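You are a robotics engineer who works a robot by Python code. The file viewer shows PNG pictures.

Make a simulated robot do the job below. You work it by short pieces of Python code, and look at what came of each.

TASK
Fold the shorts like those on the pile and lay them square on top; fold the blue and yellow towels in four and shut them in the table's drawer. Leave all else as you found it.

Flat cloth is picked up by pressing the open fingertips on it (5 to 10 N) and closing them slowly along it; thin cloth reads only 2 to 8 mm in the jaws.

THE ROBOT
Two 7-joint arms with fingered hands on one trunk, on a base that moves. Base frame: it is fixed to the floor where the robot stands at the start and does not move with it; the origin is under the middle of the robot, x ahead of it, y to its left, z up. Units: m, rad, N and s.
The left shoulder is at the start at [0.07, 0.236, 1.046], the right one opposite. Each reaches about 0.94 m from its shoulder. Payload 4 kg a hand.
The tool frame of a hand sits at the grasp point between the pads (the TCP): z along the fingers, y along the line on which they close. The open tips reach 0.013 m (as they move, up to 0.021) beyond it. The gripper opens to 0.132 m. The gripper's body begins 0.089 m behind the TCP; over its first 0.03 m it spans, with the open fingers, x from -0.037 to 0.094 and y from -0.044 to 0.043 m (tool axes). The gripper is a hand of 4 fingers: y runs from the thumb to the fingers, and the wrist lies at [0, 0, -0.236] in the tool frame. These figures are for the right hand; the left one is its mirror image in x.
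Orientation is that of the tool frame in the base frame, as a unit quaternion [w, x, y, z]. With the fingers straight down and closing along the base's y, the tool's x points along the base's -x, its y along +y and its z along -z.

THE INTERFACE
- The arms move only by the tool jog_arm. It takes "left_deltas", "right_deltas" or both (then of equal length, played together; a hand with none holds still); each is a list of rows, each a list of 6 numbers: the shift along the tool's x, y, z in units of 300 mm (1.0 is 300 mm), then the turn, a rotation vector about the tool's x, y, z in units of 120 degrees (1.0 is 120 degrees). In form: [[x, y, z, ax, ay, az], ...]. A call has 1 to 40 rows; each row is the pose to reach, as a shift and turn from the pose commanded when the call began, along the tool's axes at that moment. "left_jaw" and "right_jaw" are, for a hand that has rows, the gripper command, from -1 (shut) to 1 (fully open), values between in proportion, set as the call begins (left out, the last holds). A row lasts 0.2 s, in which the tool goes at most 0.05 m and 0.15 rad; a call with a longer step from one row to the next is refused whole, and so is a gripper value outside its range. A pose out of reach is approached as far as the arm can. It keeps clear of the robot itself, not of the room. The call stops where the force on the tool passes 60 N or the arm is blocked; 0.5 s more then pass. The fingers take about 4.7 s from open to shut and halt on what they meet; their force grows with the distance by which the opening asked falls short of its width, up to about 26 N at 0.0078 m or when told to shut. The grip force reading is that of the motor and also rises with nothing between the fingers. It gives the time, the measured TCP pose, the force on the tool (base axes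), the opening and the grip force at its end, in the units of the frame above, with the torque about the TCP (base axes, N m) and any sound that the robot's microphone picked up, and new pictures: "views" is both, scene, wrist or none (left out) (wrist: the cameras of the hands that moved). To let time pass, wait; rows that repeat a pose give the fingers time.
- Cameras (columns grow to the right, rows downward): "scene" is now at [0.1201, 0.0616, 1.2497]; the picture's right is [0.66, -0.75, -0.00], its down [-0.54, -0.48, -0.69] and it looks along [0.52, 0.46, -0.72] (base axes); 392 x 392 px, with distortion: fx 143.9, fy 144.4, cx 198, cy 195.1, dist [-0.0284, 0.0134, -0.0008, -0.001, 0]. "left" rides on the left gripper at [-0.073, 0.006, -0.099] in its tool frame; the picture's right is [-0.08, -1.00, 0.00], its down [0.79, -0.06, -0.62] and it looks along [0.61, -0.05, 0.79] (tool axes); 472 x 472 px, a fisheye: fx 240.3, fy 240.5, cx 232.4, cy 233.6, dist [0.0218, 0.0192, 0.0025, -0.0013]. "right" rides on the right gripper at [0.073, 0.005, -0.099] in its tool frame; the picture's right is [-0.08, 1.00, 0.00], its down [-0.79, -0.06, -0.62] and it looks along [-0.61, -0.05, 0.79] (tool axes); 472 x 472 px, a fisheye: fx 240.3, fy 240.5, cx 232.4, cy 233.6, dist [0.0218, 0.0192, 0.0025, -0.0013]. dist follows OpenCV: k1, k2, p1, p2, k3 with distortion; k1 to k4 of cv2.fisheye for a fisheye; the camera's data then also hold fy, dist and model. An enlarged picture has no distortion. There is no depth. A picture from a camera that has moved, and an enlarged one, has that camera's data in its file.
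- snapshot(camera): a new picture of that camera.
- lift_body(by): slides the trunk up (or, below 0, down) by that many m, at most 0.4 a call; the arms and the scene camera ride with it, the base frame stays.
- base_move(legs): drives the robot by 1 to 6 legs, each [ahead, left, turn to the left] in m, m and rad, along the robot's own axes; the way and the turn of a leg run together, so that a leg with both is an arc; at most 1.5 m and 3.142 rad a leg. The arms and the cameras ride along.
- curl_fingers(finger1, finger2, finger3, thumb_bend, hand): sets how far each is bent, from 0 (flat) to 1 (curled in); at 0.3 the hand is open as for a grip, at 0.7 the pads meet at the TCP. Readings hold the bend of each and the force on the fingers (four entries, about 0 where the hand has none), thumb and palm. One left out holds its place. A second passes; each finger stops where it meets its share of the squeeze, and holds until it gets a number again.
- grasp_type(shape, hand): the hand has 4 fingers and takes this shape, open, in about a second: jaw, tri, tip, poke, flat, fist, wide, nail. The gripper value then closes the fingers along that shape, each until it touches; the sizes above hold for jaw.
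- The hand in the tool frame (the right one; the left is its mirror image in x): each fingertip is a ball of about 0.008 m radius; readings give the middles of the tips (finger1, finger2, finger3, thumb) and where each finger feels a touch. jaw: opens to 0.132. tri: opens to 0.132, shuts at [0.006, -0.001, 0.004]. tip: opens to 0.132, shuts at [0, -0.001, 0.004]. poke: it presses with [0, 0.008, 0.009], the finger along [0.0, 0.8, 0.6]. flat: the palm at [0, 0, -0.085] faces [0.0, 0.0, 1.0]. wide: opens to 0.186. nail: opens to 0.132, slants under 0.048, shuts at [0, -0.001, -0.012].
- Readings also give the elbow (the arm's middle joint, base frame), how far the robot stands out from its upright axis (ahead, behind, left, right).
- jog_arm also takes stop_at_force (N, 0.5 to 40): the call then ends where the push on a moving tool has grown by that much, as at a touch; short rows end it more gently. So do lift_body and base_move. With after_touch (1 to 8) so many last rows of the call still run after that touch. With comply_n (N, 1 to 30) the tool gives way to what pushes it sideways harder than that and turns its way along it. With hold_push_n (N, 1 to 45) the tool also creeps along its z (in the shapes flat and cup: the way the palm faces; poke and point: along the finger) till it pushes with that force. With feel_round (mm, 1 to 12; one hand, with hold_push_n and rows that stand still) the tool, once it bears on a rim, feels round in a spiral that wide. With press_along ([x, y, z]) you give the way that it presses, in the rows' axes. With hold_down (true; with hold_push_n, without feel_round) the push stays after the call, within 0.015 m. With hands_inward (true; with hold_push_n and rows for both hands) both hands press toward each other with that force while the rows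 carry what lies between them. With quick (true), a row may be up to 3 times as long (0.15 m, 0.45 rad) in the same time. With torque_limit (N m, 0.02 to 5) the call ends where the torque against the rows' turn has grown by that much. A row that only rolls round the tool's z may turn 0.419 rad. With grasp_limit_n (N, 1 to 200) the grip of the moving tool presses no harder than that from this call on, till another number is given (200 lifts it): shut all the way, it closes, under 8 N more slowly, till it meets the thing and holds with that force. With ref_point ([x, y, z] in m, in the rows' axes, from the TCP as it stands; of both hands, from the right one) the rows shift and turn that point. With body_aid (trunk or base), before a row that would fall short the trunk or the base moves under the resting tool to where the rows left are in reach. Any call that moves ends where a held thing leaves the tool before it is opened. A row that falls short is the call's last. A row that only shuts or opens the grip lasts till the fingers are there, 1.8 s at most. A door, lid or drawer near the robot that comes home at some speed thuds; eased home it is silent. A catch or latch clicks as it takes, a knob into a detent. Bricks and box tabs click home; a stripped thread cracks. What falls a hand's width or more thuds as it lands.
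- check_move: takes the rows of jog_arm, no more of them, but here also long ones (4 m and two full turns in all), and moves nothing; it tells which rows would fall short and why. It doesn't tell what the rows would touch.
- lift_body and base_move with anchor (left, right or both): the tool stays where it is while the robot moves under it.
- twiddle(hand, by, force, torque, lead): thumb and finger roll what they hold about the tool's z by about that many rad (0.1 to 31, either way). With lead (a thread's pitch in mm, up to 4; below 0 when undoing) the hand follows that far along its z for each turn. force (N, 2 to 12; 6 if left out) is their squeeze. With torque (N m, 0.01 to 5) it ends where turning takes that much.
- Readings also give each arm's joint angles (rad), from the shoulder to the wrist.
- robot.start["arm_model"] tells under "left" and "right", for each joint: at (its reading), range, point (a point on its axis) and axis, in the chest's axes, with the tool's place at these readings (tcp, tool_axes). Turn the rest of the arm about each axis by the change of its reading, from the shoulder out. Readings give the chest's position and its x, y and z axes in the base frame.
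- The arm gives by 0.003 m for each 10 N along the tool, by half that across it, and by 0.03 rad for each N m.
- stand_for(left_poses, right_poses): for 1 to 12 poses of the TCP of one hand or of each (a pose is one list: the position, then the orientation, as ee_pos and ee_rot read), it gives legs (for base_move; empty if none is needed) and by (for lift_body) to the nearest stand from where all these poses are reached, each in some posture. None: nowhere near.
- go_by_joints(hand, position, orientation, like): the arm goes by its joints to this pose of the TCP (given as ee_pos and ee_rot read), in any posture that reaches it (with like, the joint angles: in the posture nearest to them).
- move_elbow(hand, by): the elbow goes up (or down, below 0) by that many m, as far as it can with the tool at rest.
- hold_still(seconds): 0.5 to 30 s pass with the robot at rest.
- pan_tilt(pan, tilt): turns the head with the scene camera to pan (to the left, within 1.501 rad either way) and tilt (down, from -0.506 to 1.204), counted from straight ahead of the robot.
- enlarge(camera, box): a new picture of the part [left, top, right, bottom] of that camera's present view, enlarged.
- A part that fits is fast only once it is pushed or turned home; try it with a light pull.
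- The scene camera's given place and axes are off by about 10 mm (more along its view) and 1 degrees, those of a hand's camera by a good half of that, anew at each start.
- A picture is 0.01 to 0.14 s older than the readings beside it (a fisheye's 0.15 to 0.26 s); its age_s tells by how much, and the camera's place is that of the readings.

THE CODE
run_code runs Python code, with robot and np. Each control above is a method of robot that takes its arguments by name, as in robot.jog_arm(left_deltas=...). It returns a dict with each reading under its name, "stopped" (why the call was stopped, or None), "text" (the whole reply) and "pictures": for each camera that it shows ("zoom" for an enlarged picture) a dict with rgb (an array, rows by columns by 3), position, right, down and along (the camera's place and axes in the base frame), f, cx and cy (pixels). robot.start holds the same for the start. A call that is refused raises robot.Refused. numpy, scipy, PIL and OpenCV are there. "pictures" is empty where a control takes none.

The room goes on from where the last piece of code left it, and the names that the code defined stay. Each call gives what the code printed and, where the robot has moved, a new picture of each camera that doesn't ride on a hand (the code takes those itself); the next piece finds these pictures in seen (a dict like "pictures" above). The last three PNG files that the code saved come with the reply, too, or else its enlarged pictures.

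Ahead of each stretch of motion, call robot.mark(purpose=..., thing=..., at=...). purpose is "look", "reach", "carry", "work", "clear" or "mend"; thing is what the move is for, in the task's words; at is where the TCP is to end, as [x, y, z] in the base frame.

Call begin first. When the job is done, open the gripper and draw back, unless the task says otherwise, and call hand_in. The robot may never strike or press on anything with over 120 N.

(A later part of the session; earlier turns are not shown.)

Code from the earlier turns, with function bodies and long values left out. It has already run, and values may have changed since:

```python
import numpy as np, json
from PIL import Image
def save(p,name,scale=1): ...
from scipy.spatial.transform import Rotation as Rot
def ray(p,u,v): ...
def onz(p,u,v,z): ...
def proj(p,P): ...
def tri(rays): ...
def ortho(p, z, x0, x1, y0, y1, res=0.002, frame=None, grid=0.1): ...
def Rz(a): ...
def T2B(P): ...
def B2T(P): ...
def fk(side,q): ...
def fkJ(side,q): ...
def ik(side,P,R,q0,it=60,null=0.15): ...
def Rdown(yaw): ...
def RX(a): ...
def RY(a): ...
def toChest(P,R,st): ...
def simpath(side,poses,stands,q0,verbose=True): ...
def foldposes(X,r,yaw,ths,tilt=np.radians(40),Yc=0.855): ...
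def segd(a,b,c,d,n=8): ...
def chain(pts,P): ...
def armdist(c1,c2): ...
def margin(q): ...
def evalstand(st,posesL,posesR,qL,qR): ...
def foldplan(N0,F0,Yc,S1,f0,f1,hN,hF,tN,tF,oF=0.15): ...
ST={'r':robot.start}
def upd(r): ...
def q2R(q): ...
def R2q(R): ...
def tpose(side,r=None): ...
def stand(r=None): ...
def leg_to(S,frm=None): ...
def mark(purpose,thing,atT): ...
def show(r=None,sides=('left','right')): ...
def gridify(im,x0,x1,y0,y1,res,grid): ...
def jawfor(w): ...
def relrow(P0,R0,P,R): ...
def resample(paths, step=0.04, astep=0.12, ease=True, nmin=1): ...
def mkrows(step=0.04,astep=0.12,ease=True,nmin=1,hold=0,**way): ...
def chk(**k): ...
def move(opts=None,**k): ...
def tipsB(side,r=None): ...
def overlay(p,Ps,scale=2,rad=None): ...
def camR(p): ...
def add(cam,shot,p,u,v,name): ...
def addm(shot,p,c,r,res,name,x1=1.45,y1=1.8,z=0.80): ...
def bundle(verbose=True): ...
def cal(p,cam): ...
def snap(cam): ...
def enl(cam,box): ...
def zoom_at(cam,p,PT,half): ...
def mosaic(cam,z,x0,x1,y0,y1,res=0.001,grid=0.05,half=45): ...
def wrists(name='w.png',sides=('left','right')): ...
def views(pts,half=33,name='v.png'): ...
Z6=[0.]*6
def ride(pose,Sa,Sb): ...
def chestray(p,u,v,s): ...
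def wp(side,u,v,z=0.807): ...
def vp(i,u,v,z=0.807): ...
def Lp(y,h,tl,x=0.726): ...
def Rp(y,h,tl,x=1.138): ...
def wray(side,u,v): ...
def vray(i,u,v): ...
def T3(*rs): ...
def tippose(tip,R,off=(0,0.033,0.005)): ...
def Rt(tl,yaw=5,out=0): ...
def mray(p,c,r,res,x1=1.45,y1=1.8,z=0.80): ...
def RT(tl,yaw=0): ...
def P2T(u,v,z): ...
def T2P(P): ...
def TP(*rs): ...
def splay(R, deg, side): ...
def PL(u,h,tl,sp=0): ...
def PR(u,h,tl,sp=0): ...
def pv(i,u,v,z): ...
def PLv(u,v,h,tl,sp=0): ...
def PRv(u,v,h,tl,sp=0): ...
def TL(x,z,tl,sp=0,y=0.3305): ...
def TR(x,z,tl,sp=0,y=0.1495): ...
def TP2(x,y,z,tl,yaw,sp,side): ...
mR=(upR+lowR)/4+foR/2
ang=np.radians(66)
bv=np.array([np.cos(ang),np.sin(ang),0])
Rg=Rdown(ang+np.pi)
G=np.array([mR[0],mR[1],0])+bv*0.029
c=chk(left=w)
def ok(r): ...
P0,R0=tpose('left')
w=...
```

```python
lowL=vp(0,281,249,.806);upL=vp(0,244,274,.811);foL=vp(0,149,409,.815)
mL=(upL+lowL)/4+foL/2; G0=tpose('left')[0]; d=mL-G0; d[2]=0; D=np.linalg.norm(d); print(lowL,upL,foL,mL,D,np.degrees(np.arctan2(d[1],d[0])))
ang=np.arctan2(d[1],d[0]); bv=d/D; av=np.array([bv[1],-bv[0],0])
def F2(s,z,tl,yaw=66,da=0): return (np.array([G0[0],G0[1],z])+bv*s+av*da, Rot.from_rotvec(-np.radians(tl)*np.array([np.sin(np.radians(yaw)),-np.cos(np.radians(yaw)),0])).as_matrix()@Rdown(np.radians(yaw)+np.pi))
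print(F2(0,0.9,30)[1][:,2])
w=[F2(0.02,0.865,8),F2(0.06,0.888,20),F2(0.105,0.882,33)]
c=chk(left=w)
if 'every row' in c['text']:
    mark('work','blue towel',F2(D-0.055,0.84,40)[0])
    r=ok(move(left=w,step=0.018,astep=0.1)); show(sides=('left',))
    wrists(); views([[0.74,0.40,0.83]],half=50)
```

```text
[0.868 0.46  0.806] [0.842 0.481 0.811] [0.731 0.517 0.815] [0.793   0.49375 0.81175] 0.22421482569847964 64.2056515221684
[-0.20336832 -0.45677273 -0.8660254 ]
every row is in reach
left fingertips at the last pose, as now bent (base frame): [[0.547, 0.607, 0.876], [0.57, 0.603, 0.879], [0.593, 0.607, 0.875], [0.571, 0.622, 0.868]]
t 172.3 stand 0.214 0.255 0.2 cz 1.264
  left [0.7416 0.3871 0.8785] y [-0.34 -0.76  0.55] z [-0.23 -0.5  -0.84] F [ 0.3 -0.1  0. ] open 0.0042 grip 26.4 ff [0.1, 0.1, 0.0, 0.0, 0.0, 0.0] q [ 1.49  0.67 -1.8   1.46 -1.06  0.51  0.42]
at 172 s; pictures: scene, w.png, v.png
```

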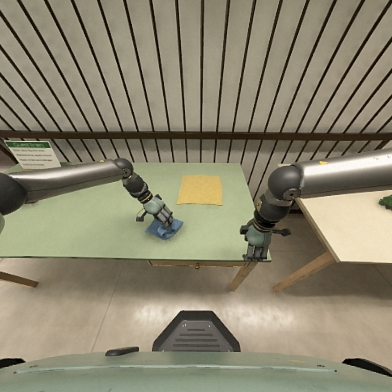

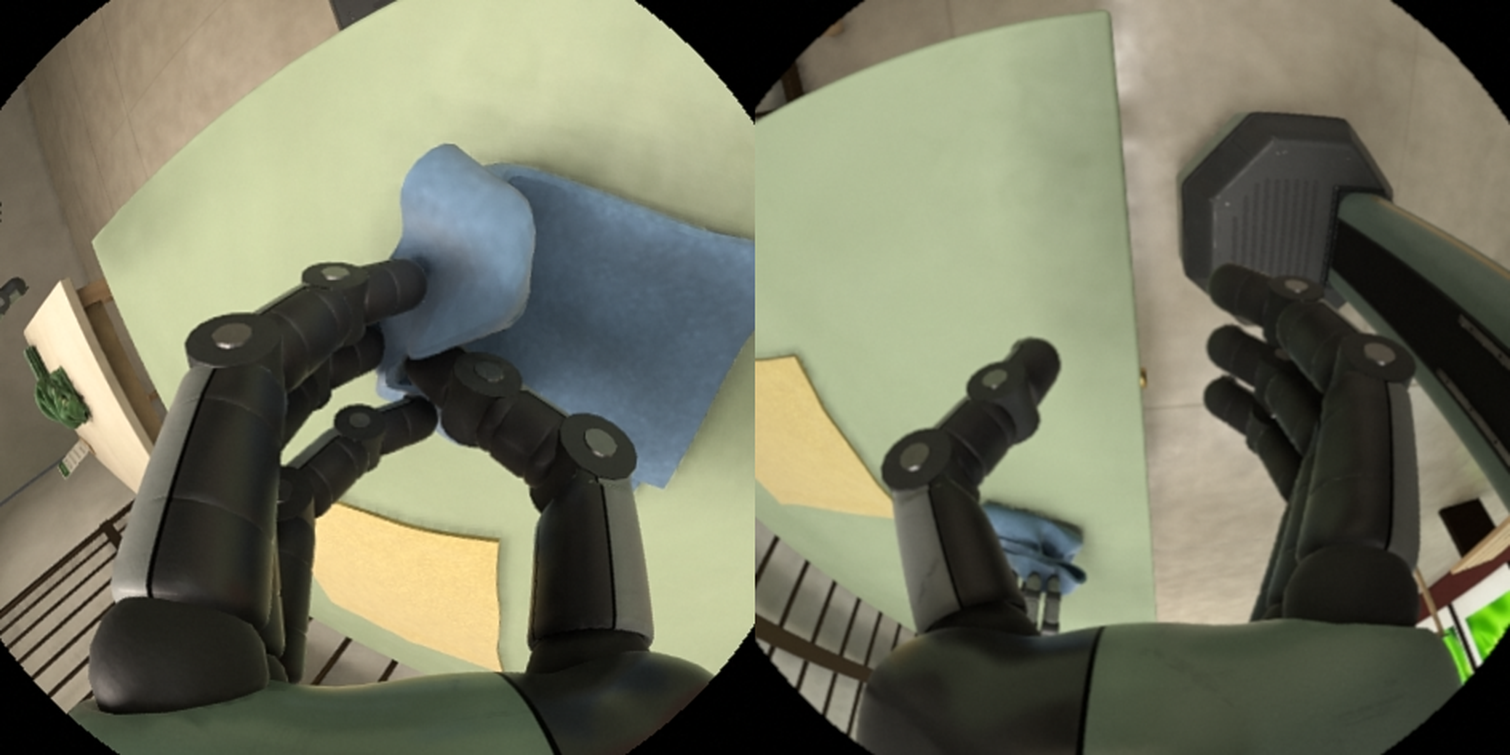

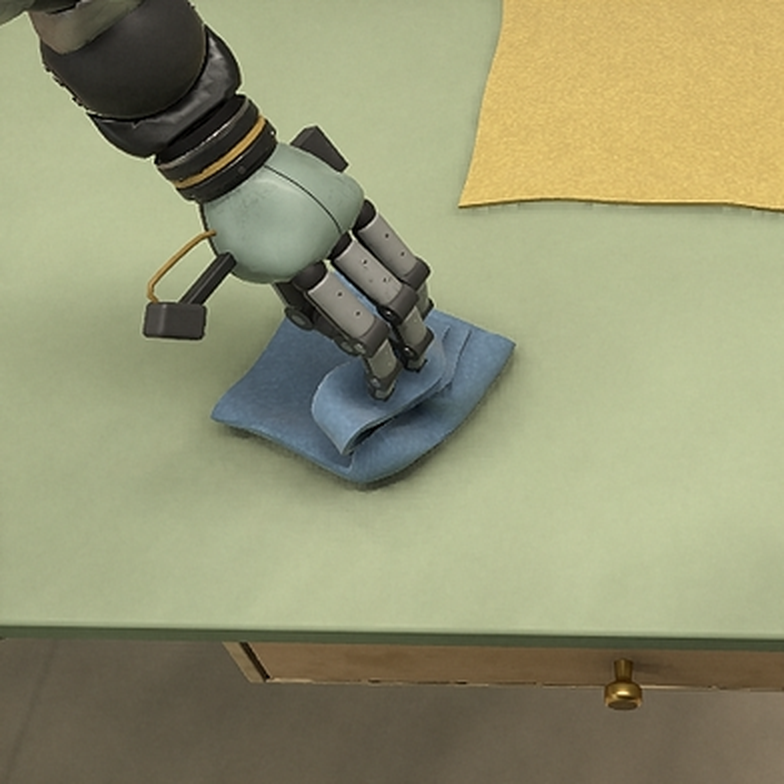

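```python
def sa(P): return round(float((P-G0)@bv),3),round(float((P-G0)@av),3)
print('foL',sa(vp(0,211,417,.815)),'was',sa(foL),'upL',sa(wp('left',663,488,.811)),'was',sa(upL),'lowL was',sa(lowL))
print('fold near',sa(vp(0,362,485,.815)),'fold mid',sa(vp(0,462,420,.82)),'fold far',sa(vp(0,516,345,.82)))
print('tail corner',sa(T3(vray(0,342,455),wray('left',440,146))[0]),T3(vray(0,342,455),wray('left',440,146)))
print('TCP',sa(tpose('left')[0]))
```

```text
foL (0.219, -0.066) was (0.218, -0.066) upL (0.229, 0.052) was (0.234, 0.05) lowL was (0.226, 0.082)
fold near (0.105, -0.061) fold mid (0.073, 0.001) fold far (0.071, 0.065)
tail corner (0.103, -0.065) (array([0.6816, 0.4131, 0.8653]), [0.0032, 0.0032])
TCP (0.106, 0.0)
at 172 s; pictures: none, as the robot has not moved
```

```python
w=[F2(0.14,0.865,38,68),F2(0.170,0.840,40,69)]
c=chk(left=w)
if 'every row' in c['text']:
    r=ok(move(left=w,step=0.016,astep=0.1)); show(sides=('left',))
    wrists(sides=('left',)); views([[0.74,0.40,0.83]],half=40)
```

```text
every row is in reach
left fingertips at the last pose, as now bent (base frame): [[0.555, 0.672, 0.838], [0.577, 0.663, 0.842], [0.601, 0.682, 0.835], [0.578, 0.683, 0.832]]
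t 174.1 stand 0.214 0.255 0.2 cz 1.264
  left [0.7689 0.4452 0.8412] y [-0.28 -0.72  0.64] z [-0.23 -0.6  -0.77] F [-0.8 -1.4  3.5] open 0.004 grip 25.8 ff [0.0, 0.0, 0.1, 0.0, 0.0, 0.0] q [ 1.42  0.67 -1.87  1.17 -1.03  0.72  0.2 ]
at 174 s; pictures: scene, w.png, v.png
```

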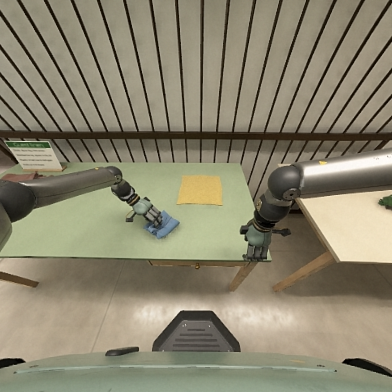

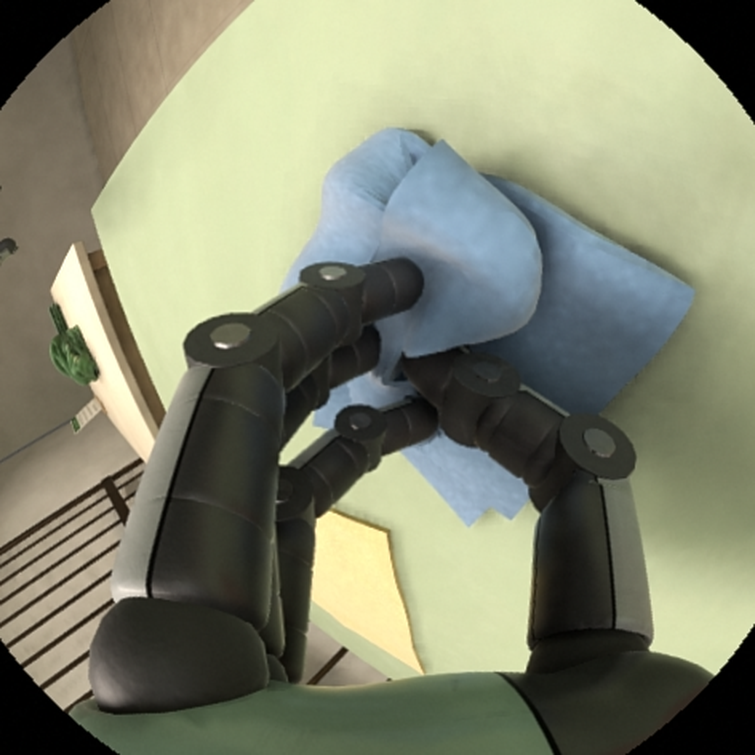

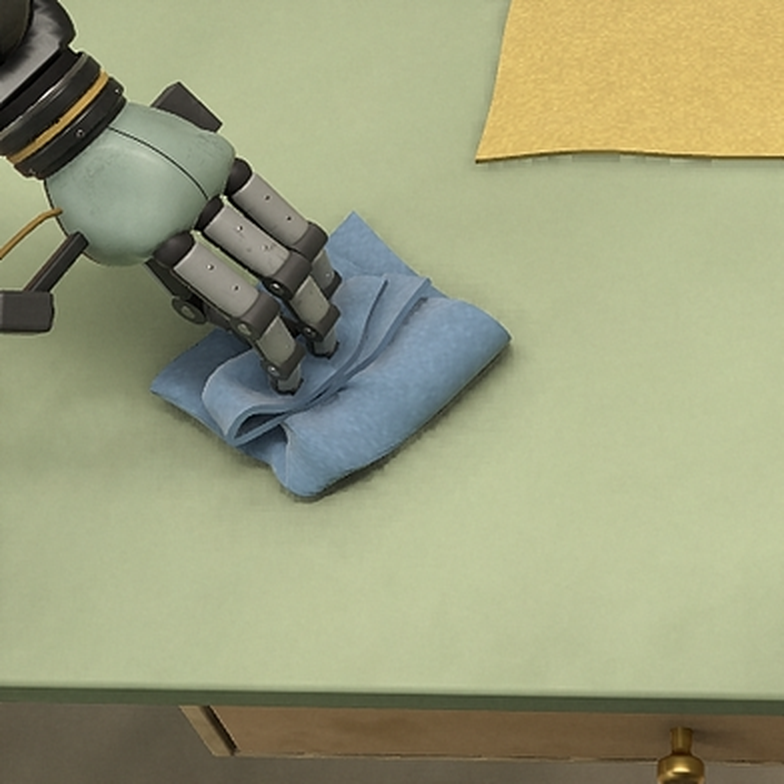

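```python
print('foL',sa(vp(0,150,388,.815)),sa(wp('left',694,293,.812)),'lowL',sa(vp(0,354,211,.806)),'upL',sa(wp('left',512,519,.811)))
print('fold near',sa(vp(0,310,497,.812)),'fold mid',sa(vp(0,425,425,.813)),'fold far',sa(vp(0,511,340,.813)),'TCP',sa(tpose('left')[0]))
```

```text
foL (0.241, -0.054) (0.235, -0.051) lowL (0.222, 0.096) upL (0.228, 0.068)
fold near (0.13, -0.064) fold mid (0.102, -0.006) fold far (0.089, 0.058) TCP (0.17, -0.001)
at 174 s; pictures: none, as the robot has not moved
```

```python
mark('clear','blue towel',F2(0.26,0.87,10,69)[0])
r=ok(move(left=[F2(0.174,0.850,28,69)],nmin=3,hold=5,opts=dict(left_jaw=jawfor(0.045)))); show(sides=('left',))
wrists('w0.png',sides=('left',))
r=ok(move(left=[F2(0.20,0.851,15,69),F2(0.24,0.856,5,69),F2(0.275,0.875,0,69)],step=0.02,astep=0.1)); show(sides=('left',))
wrists(sides=('left',)); views([[0.76,0.42,0.83]],half=40)
```

```text
t 175.7 stand 0.214 0.255 0.2 cz 1.265
  left [0.7718 0.449  0.8485] y [-0.32 -0.82  0.47] z [-0.17 -0.44 -0.88] F [-0.2  0.2 -0.4] open 0.0464 grip 0.1 ff [0.1, 0.0, 0.0, 0.0, 0.0, 0.0] q [ 1.5   0.68 -1.89  1.34 -1.04  0.5   0.34]
t 178.0 stand 0.214 0.255 0.2 cz 1.265
  left [0.814  0.5398 0.8757] y [-0.36 -0.93 -0.01] z [ 0.  0. -1.] F [ 0.4 -0.1  0.1] open 0.0464 grip 0.0 ff [0.1, 0.0, 0.1, 0.0, 0.0, 0.0] q [ 1.67  0.63 -2.    1.38 -1.22  0.14  0.39]
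at 178 s; pictures: scene, w0.png, w.png, v.png
```

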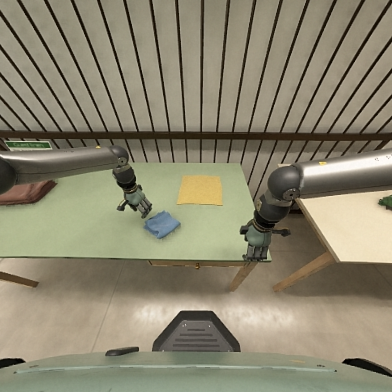

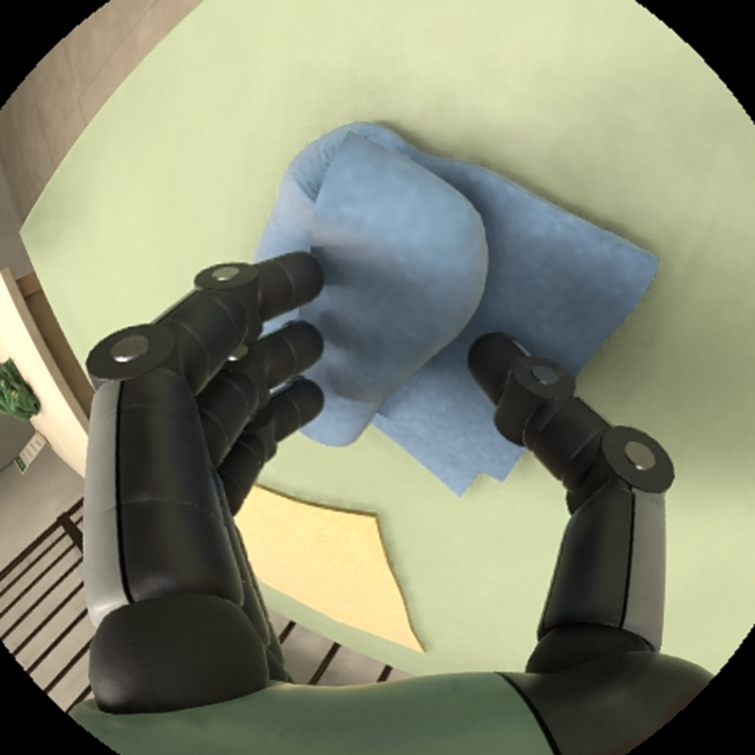

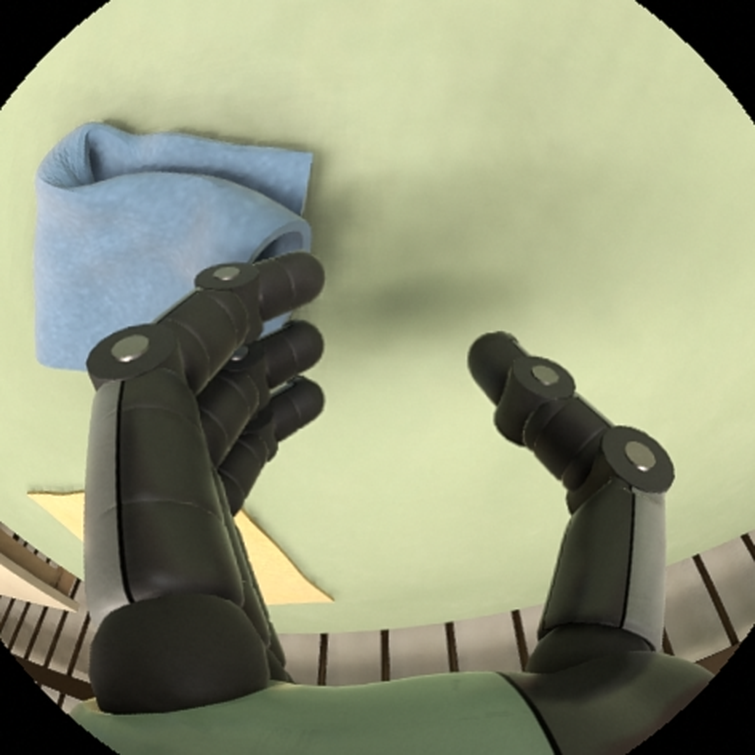

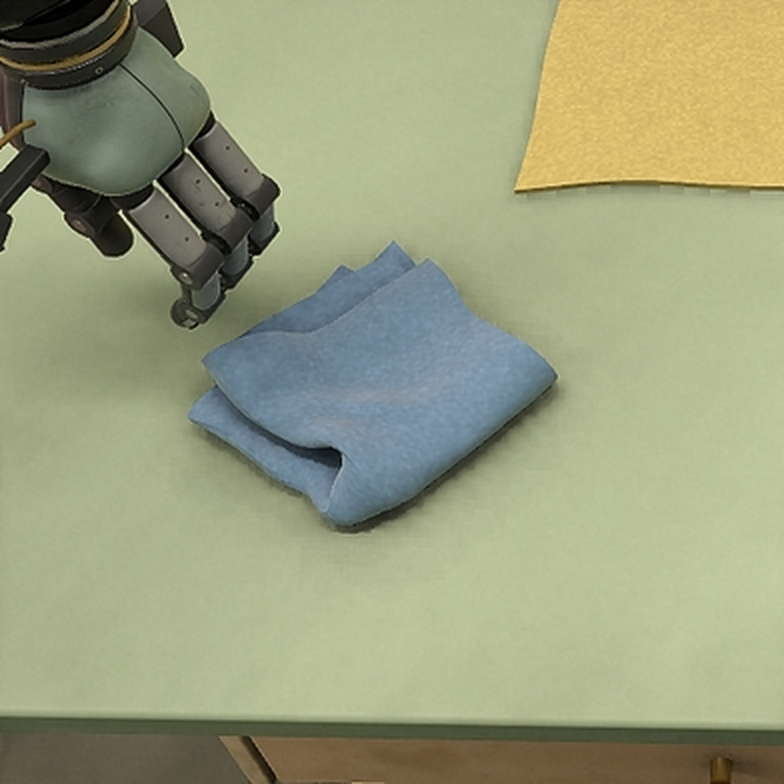

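```python
print('top tube corner',T3(vray(0,203,360),wray('left',308,225)),'low tube',T3(vray(0,189,418),wray('left',312,153)))
print('fold near',T3(vray(0,335,520),wray('left',90,123)),'kink',T3(vray(0,341,452),wray('left',92,184)),'fold far',T3(vray(0,558,376),wray('left',38,362)))
for z in (0.815,0.825,0.835): print('top free',vp(0,430,260,z))
print('lowL',vp(0,393,240,.806),'upL',vp(0,342,265,.811))
views([[0.78,0.44,0.83]],half=22)
wrists(sides=('right',))
a1=zoom_at('right',ST['w']['right'],[0.78,0.44,0.82],35); save(a1,'a.png',1.6)
```

```text
top tube corner (array([0.7719, 0.5217, 0.8425]), [0.0019, 0.0019]) low tube (array([0.7504, 0.5281, 0.8213]), [0.0021, 0.0021])
fold near (array([0.6978, 0.4431, 0.8153]), [0.0019, 0.0019]) kink (array([0.7246, 0.443 , 0.8327]), [0.0011, 0.0011]) fold far (array([0.7798, 0.3399, 0.8285]), [0.0066, 0.0066])
top free [0.858 0.423 0.815]
top free [0.85  0.421 0.825]
top free [0.842 0.418 0.835]
lowL [0.879 0.45  0.806] upL [0.857 0.474 0.811]
at 178 s; pictures: v.png, w.png, a.png
```

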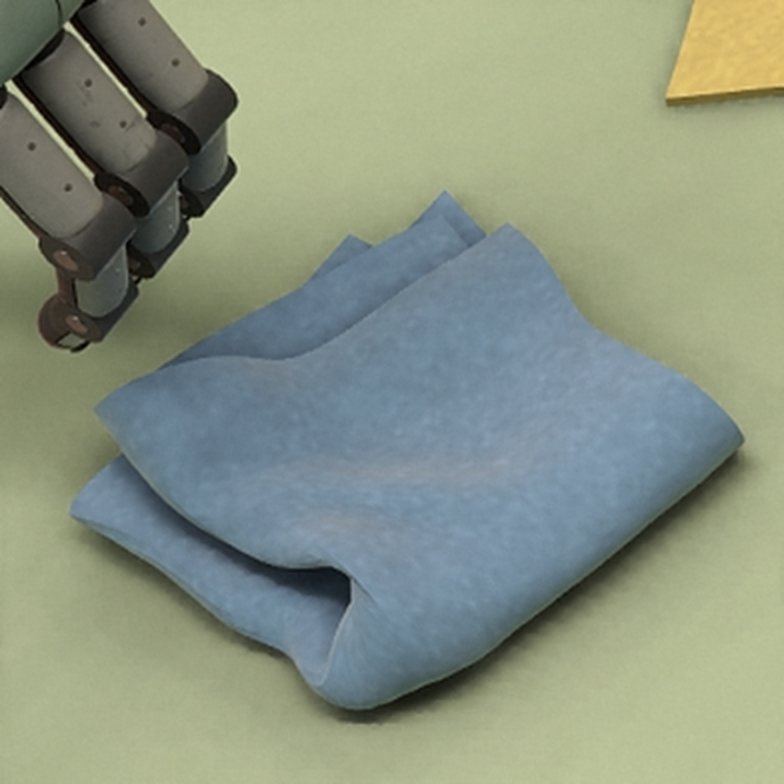

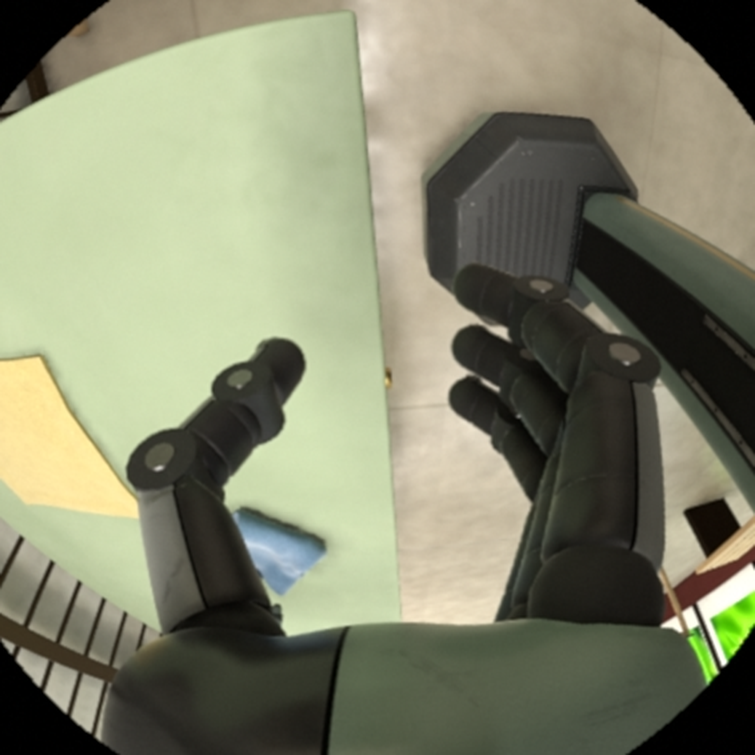

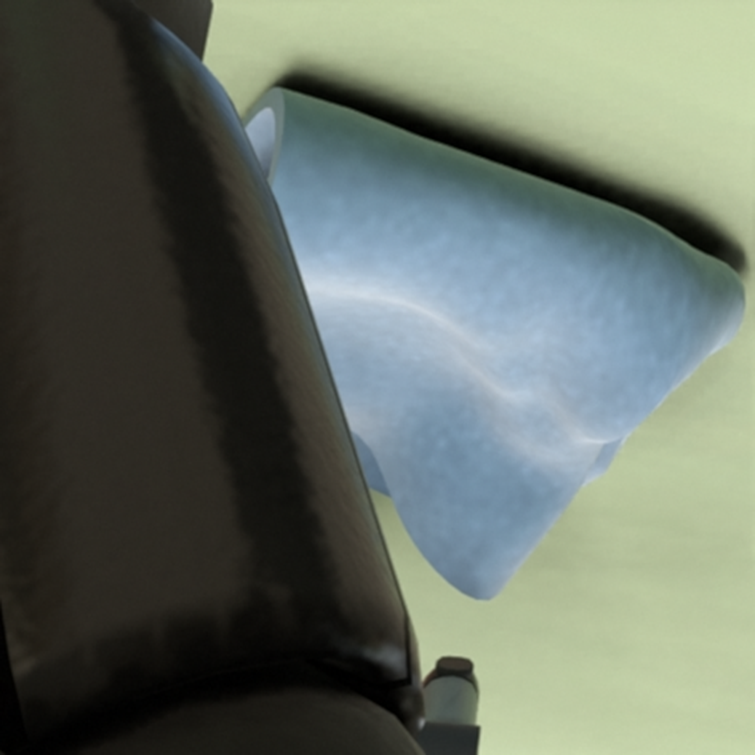

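```python
print('outermost',T3(vray(0,745,440),ray(a1,280/1.6,90/1.6)))
o,d=ray(a1,272/1.6,180/1.6)
for uv in [(720,410),(700,390),(680,373),(640,352),(590,323)]: print(uv,T3(vray(0,*uv),(o,d)))
print('near corner',T3(vray(0,345,708),ray(a1,742/1.6,290/1.6)),'tube top',T3(vray(0,96,410),ray(a1,485/1.6,600/1.6)))
pl_=snap('left'); a2=zoom_at('left',pl_,[0.76,0.43,0.83],90); save(a2,'a.png',2)
Image.fromarray(mosaic('scene',0.822,0.66,0.92,0.3,0.58,res=0.0004,grid=0.02,half=25)).save('b.png')
```

```text
outermost (array([0.7853, 0.3433, 0.8099]), [0.0016, 0.0016])
(720, 410) (array([0.7838, 0.3489, 0.8274]), [0.0015, 0.0015])
(700, 390) (array([0.7895, 0.356 , 0.8247]), [0.001, 0.001])
(680, 373) (array([0.7947, 0.363 , 0.8218]), [0.0032, 0.0032])
(640, 352) (array([0.8037, 0.377 , 0.8152]), [0.0056, 0.0056])
(590, 323) (array([0.8156, 0.3951, 0.807 ]), [0.0091, 0.0091])
near corner (array([0.7001, 0.4446, 0.8079]), [0.0021, 0.0021]) tube top (array([0.773 , 0.5216, 0.8467]), [0.0053, 0.0053])
at 178 s; pictures: a.png, b.png
```

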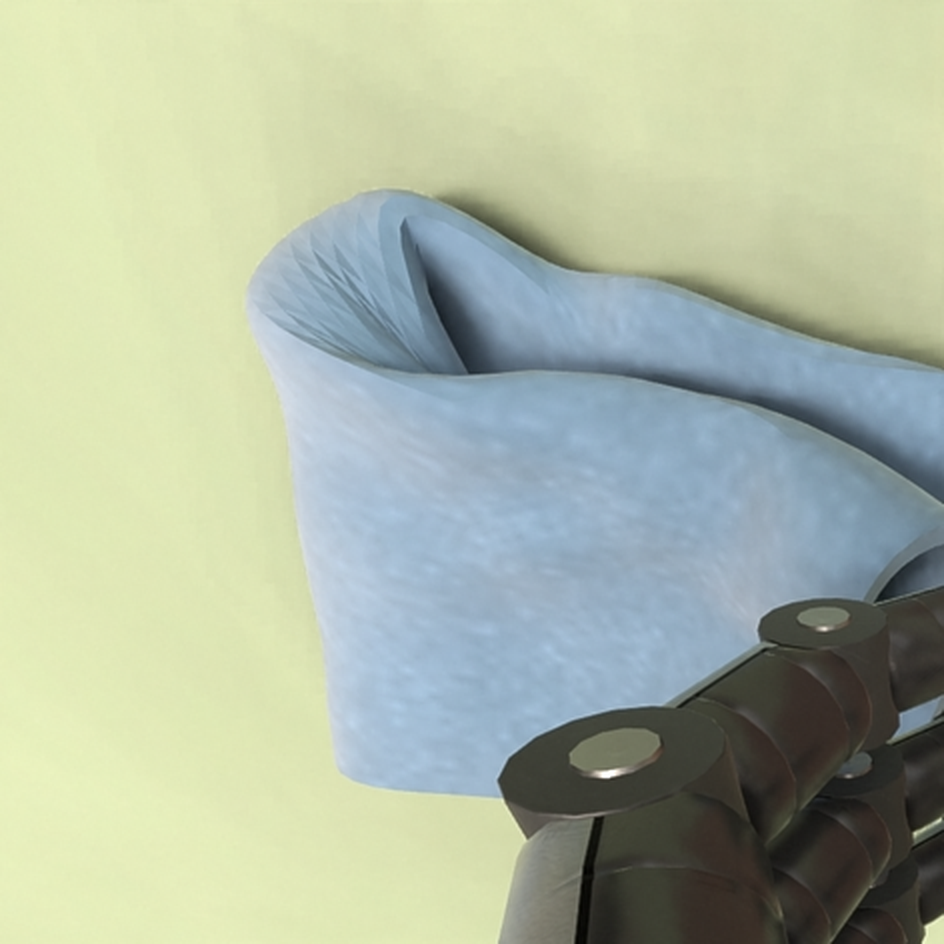

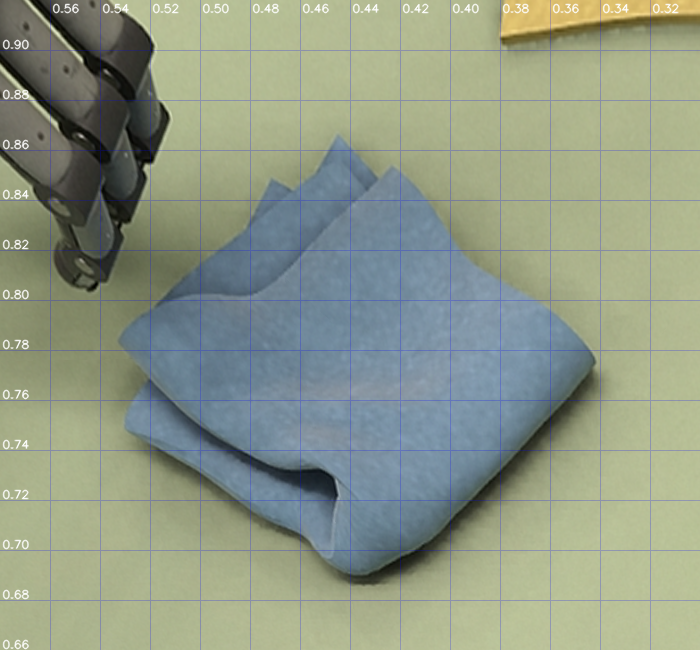

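```python
def Rb(yaw,tl): return Rot.from_rotvec(-np.radians(tl)*np.array([np.sin(np.radians(yaw)),-np.cos(np.radians(yaw)),0])).as_matrix()@Rdown(np.radians(yaw)+np.pi)
Rs=Rb(48,-18); off=(0,0.031,0.005); sd=np.array([np.cos(np.radians(55)),np.sin(np.radians(55)),0])
p0=np.array([0.772,0.374,0.8305])
w=[tippose([0.79,0.45,0.885],Rb(58,-9),off),tippose(p0+[0,0,0.03],Rs,off),tippose(p0,Rs,off)]
w2=[tippose(p0+sd*0.034,Rs,off)]
c=chk(left=w+w2)
if 'every row' in c['text']:
    mark('mend','blue towel',w2[0][0])
    r=ok(move(left=w,step=0.035)); print(B2T(tipsB('left')).round(4), r['left_force'])
    r=ok(move(left=w2,step=0.008,ease=False)); show(sides=('left',))
    wrists(); views([[0.78,0.44,0.83]],half=30)
```

```text
every row is in reach
left fingertips at the last pose, as now bent (base frame): [[0.593, 0.65, 0.831], [0.614, 0.641, 0.831], [0.636, 0.632, 0.831], [0.637, 0.696, 0.851]]
[[0.7552 0.3877 0.8313]
 [0.7745 0.3733 0.8317]
 [0.7896 0.3569 0.8308]
 [0.813  0.4176 0.8514]] [0.8, -0.2, 1.0]
t 181.3 stand 0.214 0.255 0.2 cz 1.263
  left [0.8098 0.4224 0.8451] y [-0.64 -0.71 -0.3 ] z [ 0.21  0.22 -0.95] F [ 0.1 -0.8  0.3] open 0.0454 grip 0.1 ff [0.0, 0.0, 0.0, 0.1, 0.0, 0.1] q [ 1.65  0.3  -2.08  1.5  -1.23 -0.18  0.48]
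at 181 s; pictures: scene, w.png, v.png
```

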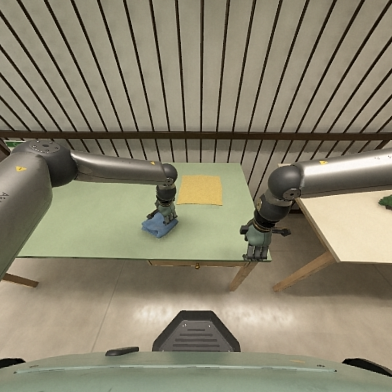

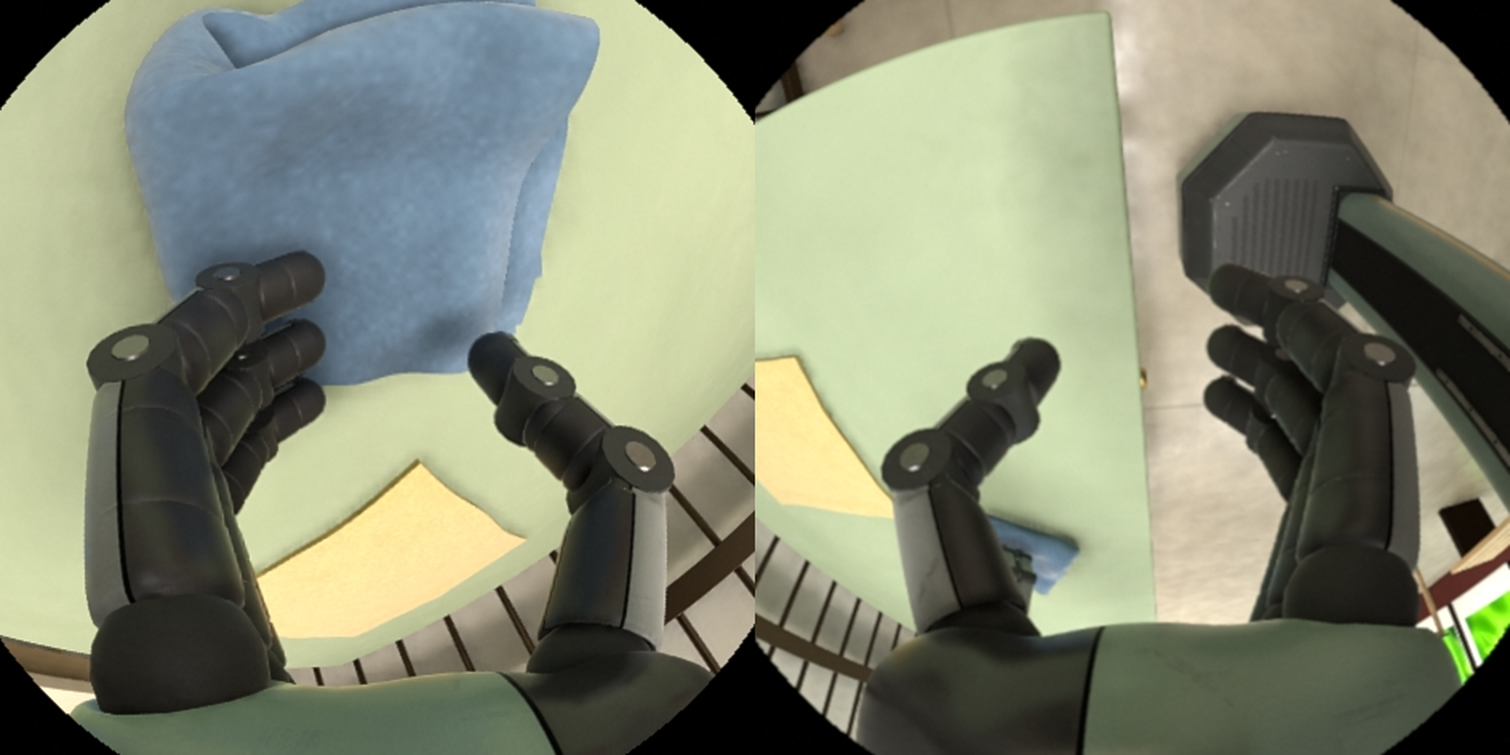

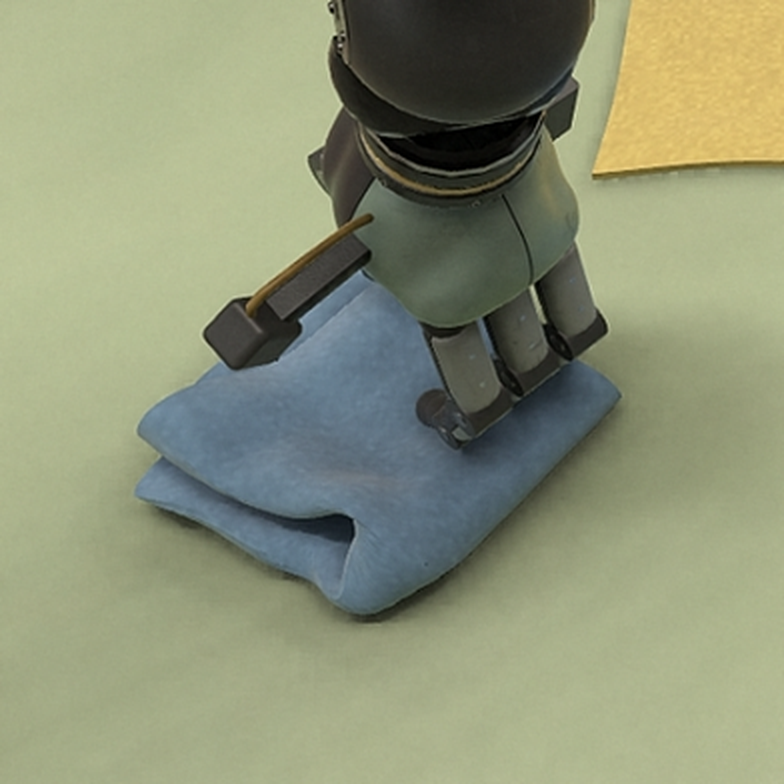

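```python
SB=(0.485,0.315,np.radians(-6),stand()[3]); s=stand()
YLp=np.array([1.172,0.331,0.90]); YRp=np.array([1.168,0.145,0.90]); RY0=Rdown(np.pi-0.02)
Lh=ride((YLp,RY0),SB,s); Rh=ride((YRp,RY0),SB,s); print(Lh[0],Rh[0])
P0,R0=tpose('left'); P1,R1_=tpose('right')
wl=[(P0+[0,0,0.04],R0),Lh]; wr=[(P1+(Rh[0]-P1)*0.25,R1_),Rh]
c=chk(left=wl,right=wr)
if 'every row' in c['text']:
    mark('reach','yellow towel',[1.172,0.331,0.82])
    r=move(left=wl,right=wr,opts=dict(left_jaw=jawfor(0.04),right_jaw=jawfor(0.04))); show()
    wrists(); views([[0.78,0.44,0.83]],half=30)
```

```text
[0.89546387 0.34486252 0.9       ] [0.91155948 0.15951709 0.9       ]
every row is in reach
left fingertips at the last pose, as now bent (base frame): [[0.693, 0.631, 0.895], [0.703, 0.611, 0.893], [0.713, 0.59, 0.894], [0.76, 0.636, 0.896]]
right fingertips at the last pose, as now bent (base frame): [[0.786, 0.419, 0.894], [0.776, 0.44, 0.894], [0.767, 0.461, 0.895], [0.838, 0.468, 0.896]]
t 184.1 stand 0.214 0.255 0.2 cz 1.264
  left [0.8961 0.3455 0.8992] y [-1.   -0.09 -0.  ] z [ 0.    0.01 -1.  ] F [-0.1 -0.5  0.3] open 0.0397 grip 0.1 ff [0.1, 0.0, 0.1, 0.1, 0.1, 0.0] q [ 1.68 -0.04 -2.23  0.76 -1.16  0.54 -0.61]
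  right [0.9123 0.1604 0.9001] y [-1.   -0.09  0.  ] z [-0.  0. -1.] F [0.  0.  0.2] open 0.0403 grip 0.1 ff [0.0, 0.1, 0.0, 0.0, 0.1, 0.0] q [ 1.68 -0.06 -2.34  0.67 -1.12  0.65 -0.81]
at 184 s; pictures: scene, w.png, v.png
```

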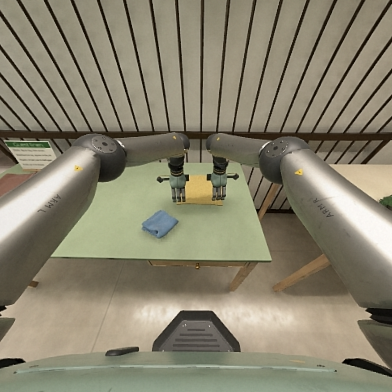

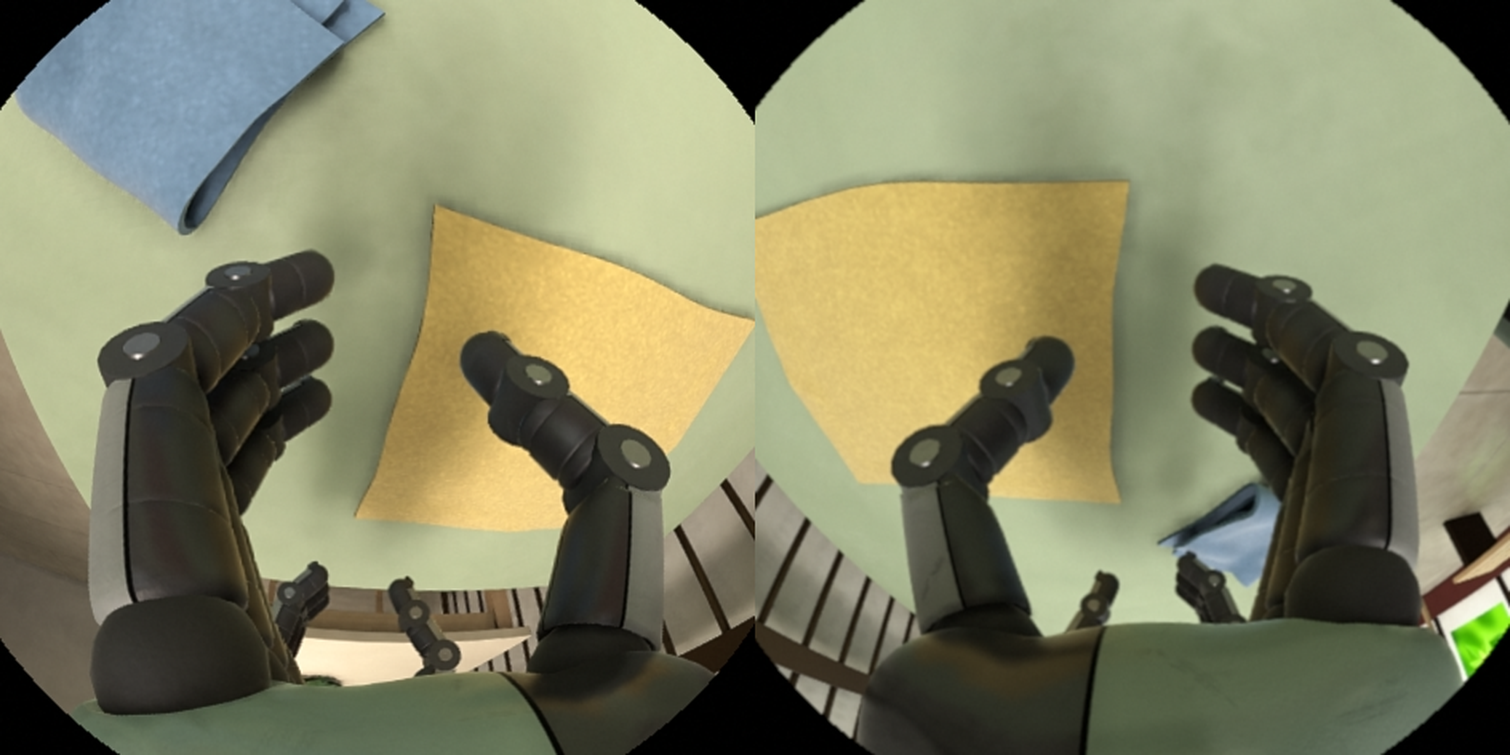

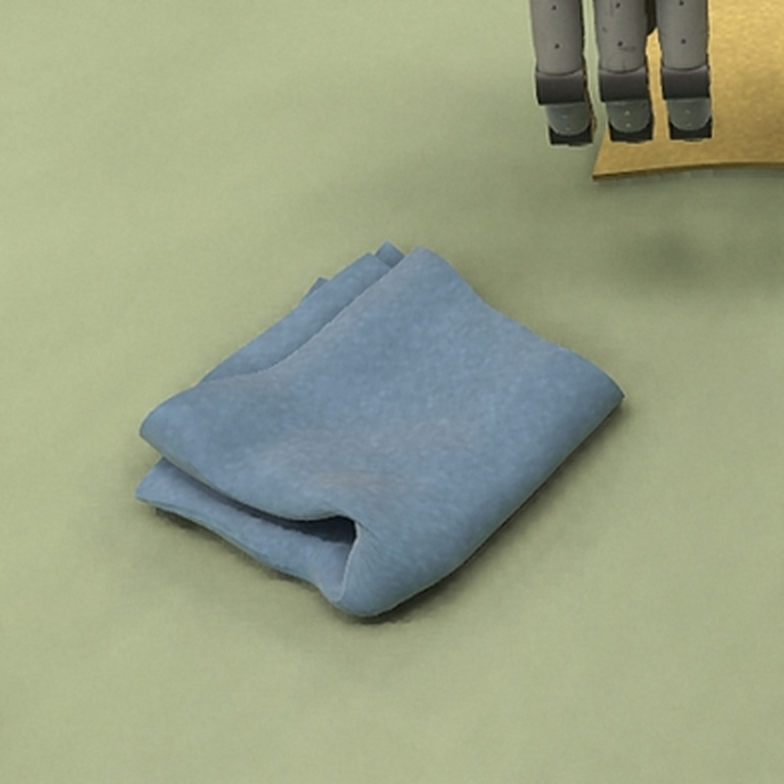

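```python
print('top',T3(vray(0,420,246),wray('left',341,43)),'lowL',T3(vray(0,386,241),wray('left',384,14)),'third',T3(vray(0,368,253),wray('left',347,0)),'upL',vp(0,322,277,.811))
yNL=wp('left',436,205);yNR=wp('right',1129,181);print(yNL,yNR)
r=ok(upd(robot.base_move(legs=[leg_to(SB)]))); show()
wrists(); views([[1.06,0.24,0.81]],half=45)
```

```text
top (array([0.8587, 0.4434, 0.829 ]), [0.0033, 0.0033]) lowL (array([0.8726, 0.4624, 0.814 ]), [0.0042, 0.0042]) third (array([0.8577, 0.4644, 0.8241]), [0.0051, 0.0051]) upL [0.855 0.491 0.811]
[0.913 0.376 0.807] [0.914 0.118 0.807]
t 186.4 stand 0.487 0.318 -5.4 cz 1.264
  left [1.1767 0.3375 0.8986] y [-1.    0.01 -0.  ] z [ 0.    0.01 -1.  ] F [0.2 0.  0.1] open 0.0397 grip 0.0 ff [0.0, 0.1, 0.0, 0.1, 0.0, 0.0] q [ 1.69 -0.04 -2.23  0.77 -1.16  0.54 -0.61]
  right [1.1737 0.1517 0.8992] y [-1.    0.01  0.  ] z [-0.  0. -1.] F [ 0.4 -0.   0.1] open 0.0403 grip 0.1 ff [0.0, 0.0, 0.0, 0.1, 0.0, 0.1] q [ 1.68 -0.05 -2.33  0.68 -1.12  0.65 -0.8 ]
at 186 s; pictures: scene, w.png, v.png
```

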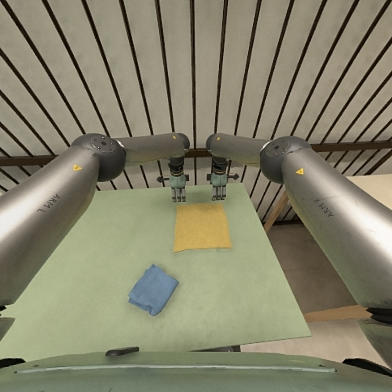

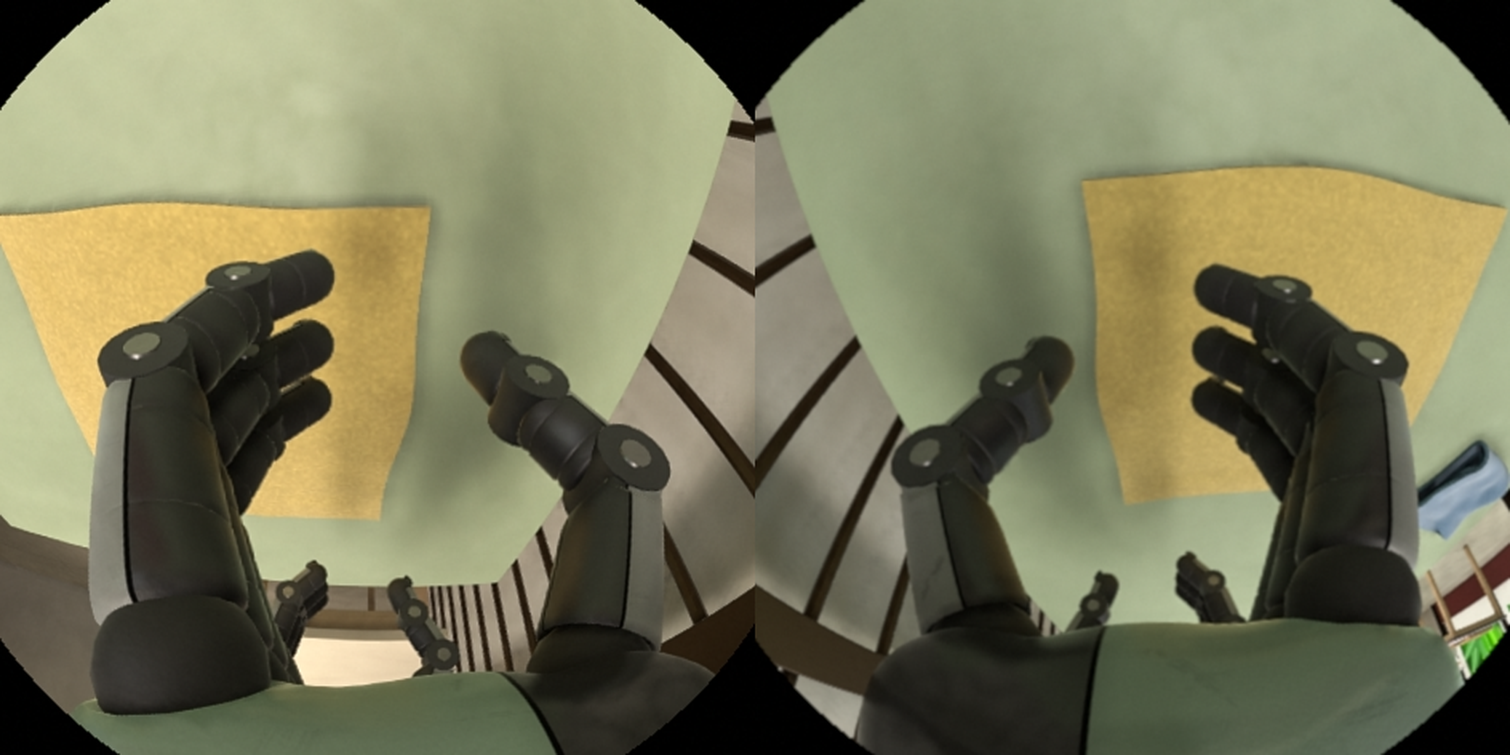

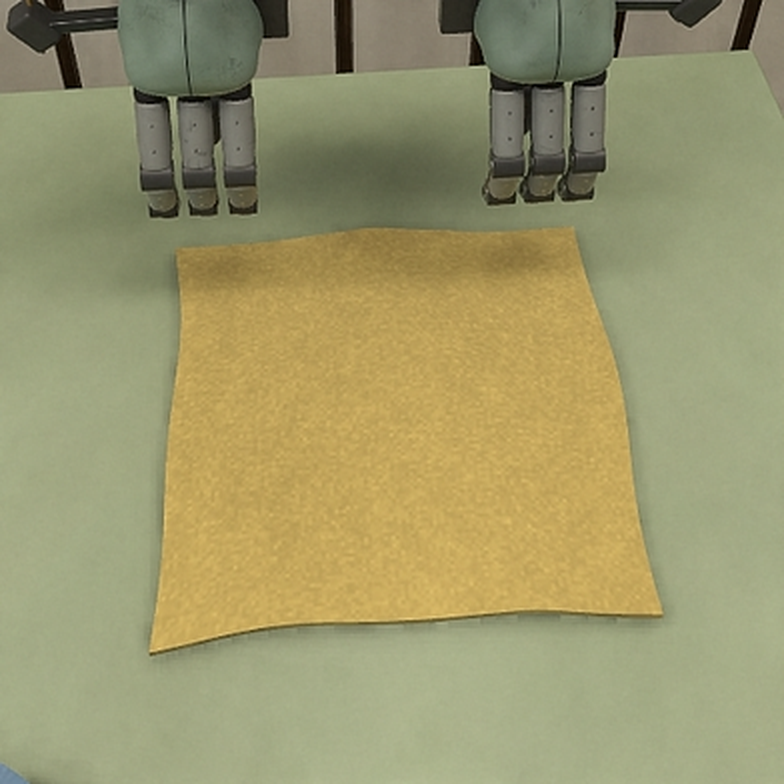

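```python
print('FL',wp('left',431,208),vp(0,177,248),'FR',wp('right',1083,182),vp(0,574,227),'NL',vp(0,150,652),'NR',vp(0,663,614),wp('right',1505,208))
print('edge under L',wp('left',419,310),'under R',wp('right',1096,300))
```

```text
FL [1.194 0.365 0.807] [1.192 0.373 0.807] FR [1.194 0.107 0.807] [1.188 0.102 0.807] NL [0.918 0.382 0.807] NR [0.914 0.111 0.807] [0.924 0.115 0.807]
edge under L [1.195 0.308 0.807] under R [1.196 0.174 0.807]
at 186 s; pictures: none, as the robot has not moved
```

```python
RY0=Rdown(np.pi)
wl=[((1.160,0.326,0.828),RY0)]; wr=[((1.160,0.146,0.828),RY0)]
c=chk(left=wl,right=wr)
if 'every row' in c['text']:
    mark('reach','yellow towel',[1.16,0.326,0.82])
    r=ok(move(left=wl,right=wr,step=0.03))
    r=ok(upd(robot.jog_arm(left_deltas=[Z6]*6,right_deltas=[Z6]*6,hold_push_n=7))); show()
    wrists('w0.png')
    r=ok(upd(robot.jog_arm(left_deltas=[Z6]*7,right_deltas=[Z6]*7,left_jaw=-1,right_jaw=-1,hold_push_n=7))); show()
    wrists(); views([[1.06,0.24,0.81]],half=45)
```

```text
every row is in reach
left fingertips at the last pose, as now bent (base frame): [[0.95, 0.705, 0.823], [0.958, 0.683, 0.823], [0.966, 0.661, 0.824], [1.013, 0.702, 0.826]]
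right fingertips at the last pose, as now bent (base frame): [[1.025, 0.492, 0.824], [1.017, 0.513, 0.824], [1.01, 0.535, 0.824], [1.072, 0.533, 0.825]]
t 189.4 stand 0.489 0.320 -5.4 cz 1.264
  left [1.158  0.3258 0.8181] y [-1.    0.    0.01] z [-0.01  0.   -1.  ] F [-0.1  0.9  5.4] open 0.0403 grip 0.0 ff [0.1, 0.1, 0.0, 0.0, 0.0, 0.0] q [ 1.53 -0.08 -2.25  0.69 -1.07  0.48 -0.57]
  right [1.1582 0.1462 0.8204] y [-1.  0. -0.] z [ 0.  0. -1.] F [-0.3  0.5  6.8] open 0.0391 grip 0.1 ff [0.0, 0.1, 0.0, 0.1, 0.0, 0.0] q [ 1.52 -0.04 -2.29  0.62 -1.06  0.53 -0.84]
t 193.1 stand 0.489 0.320 -5.4 cz 1.264
  left [1.1581 0.3246 0.8173] y [-1.  0.  0.] z [-0. -0. -1.] F [-0.6 -2.6  5.9] open 0.0 grip 26.1 ff [0.0, 0.0, 0.0, 0.0, 0.0, 0.1] q [ 1.53 -0.07 -2.25  0.69 -1.06  0.47 -0.57]
  right [1.1579 0.1469 0.8203] y [-1. -0. -0.] z [ 0.  0. -1.] F [-0.9  2.1  6.7] open 0.0 grip 25.7 ff [0.1, 0.0, 0.0, 0.0, 0.1, 0.1] q [ 1.53 -0.04 -2.29  0.64 -1.05  0.52 -0.84]
at 193 s; pictures: scene, w0.png, w.png, v.png
```

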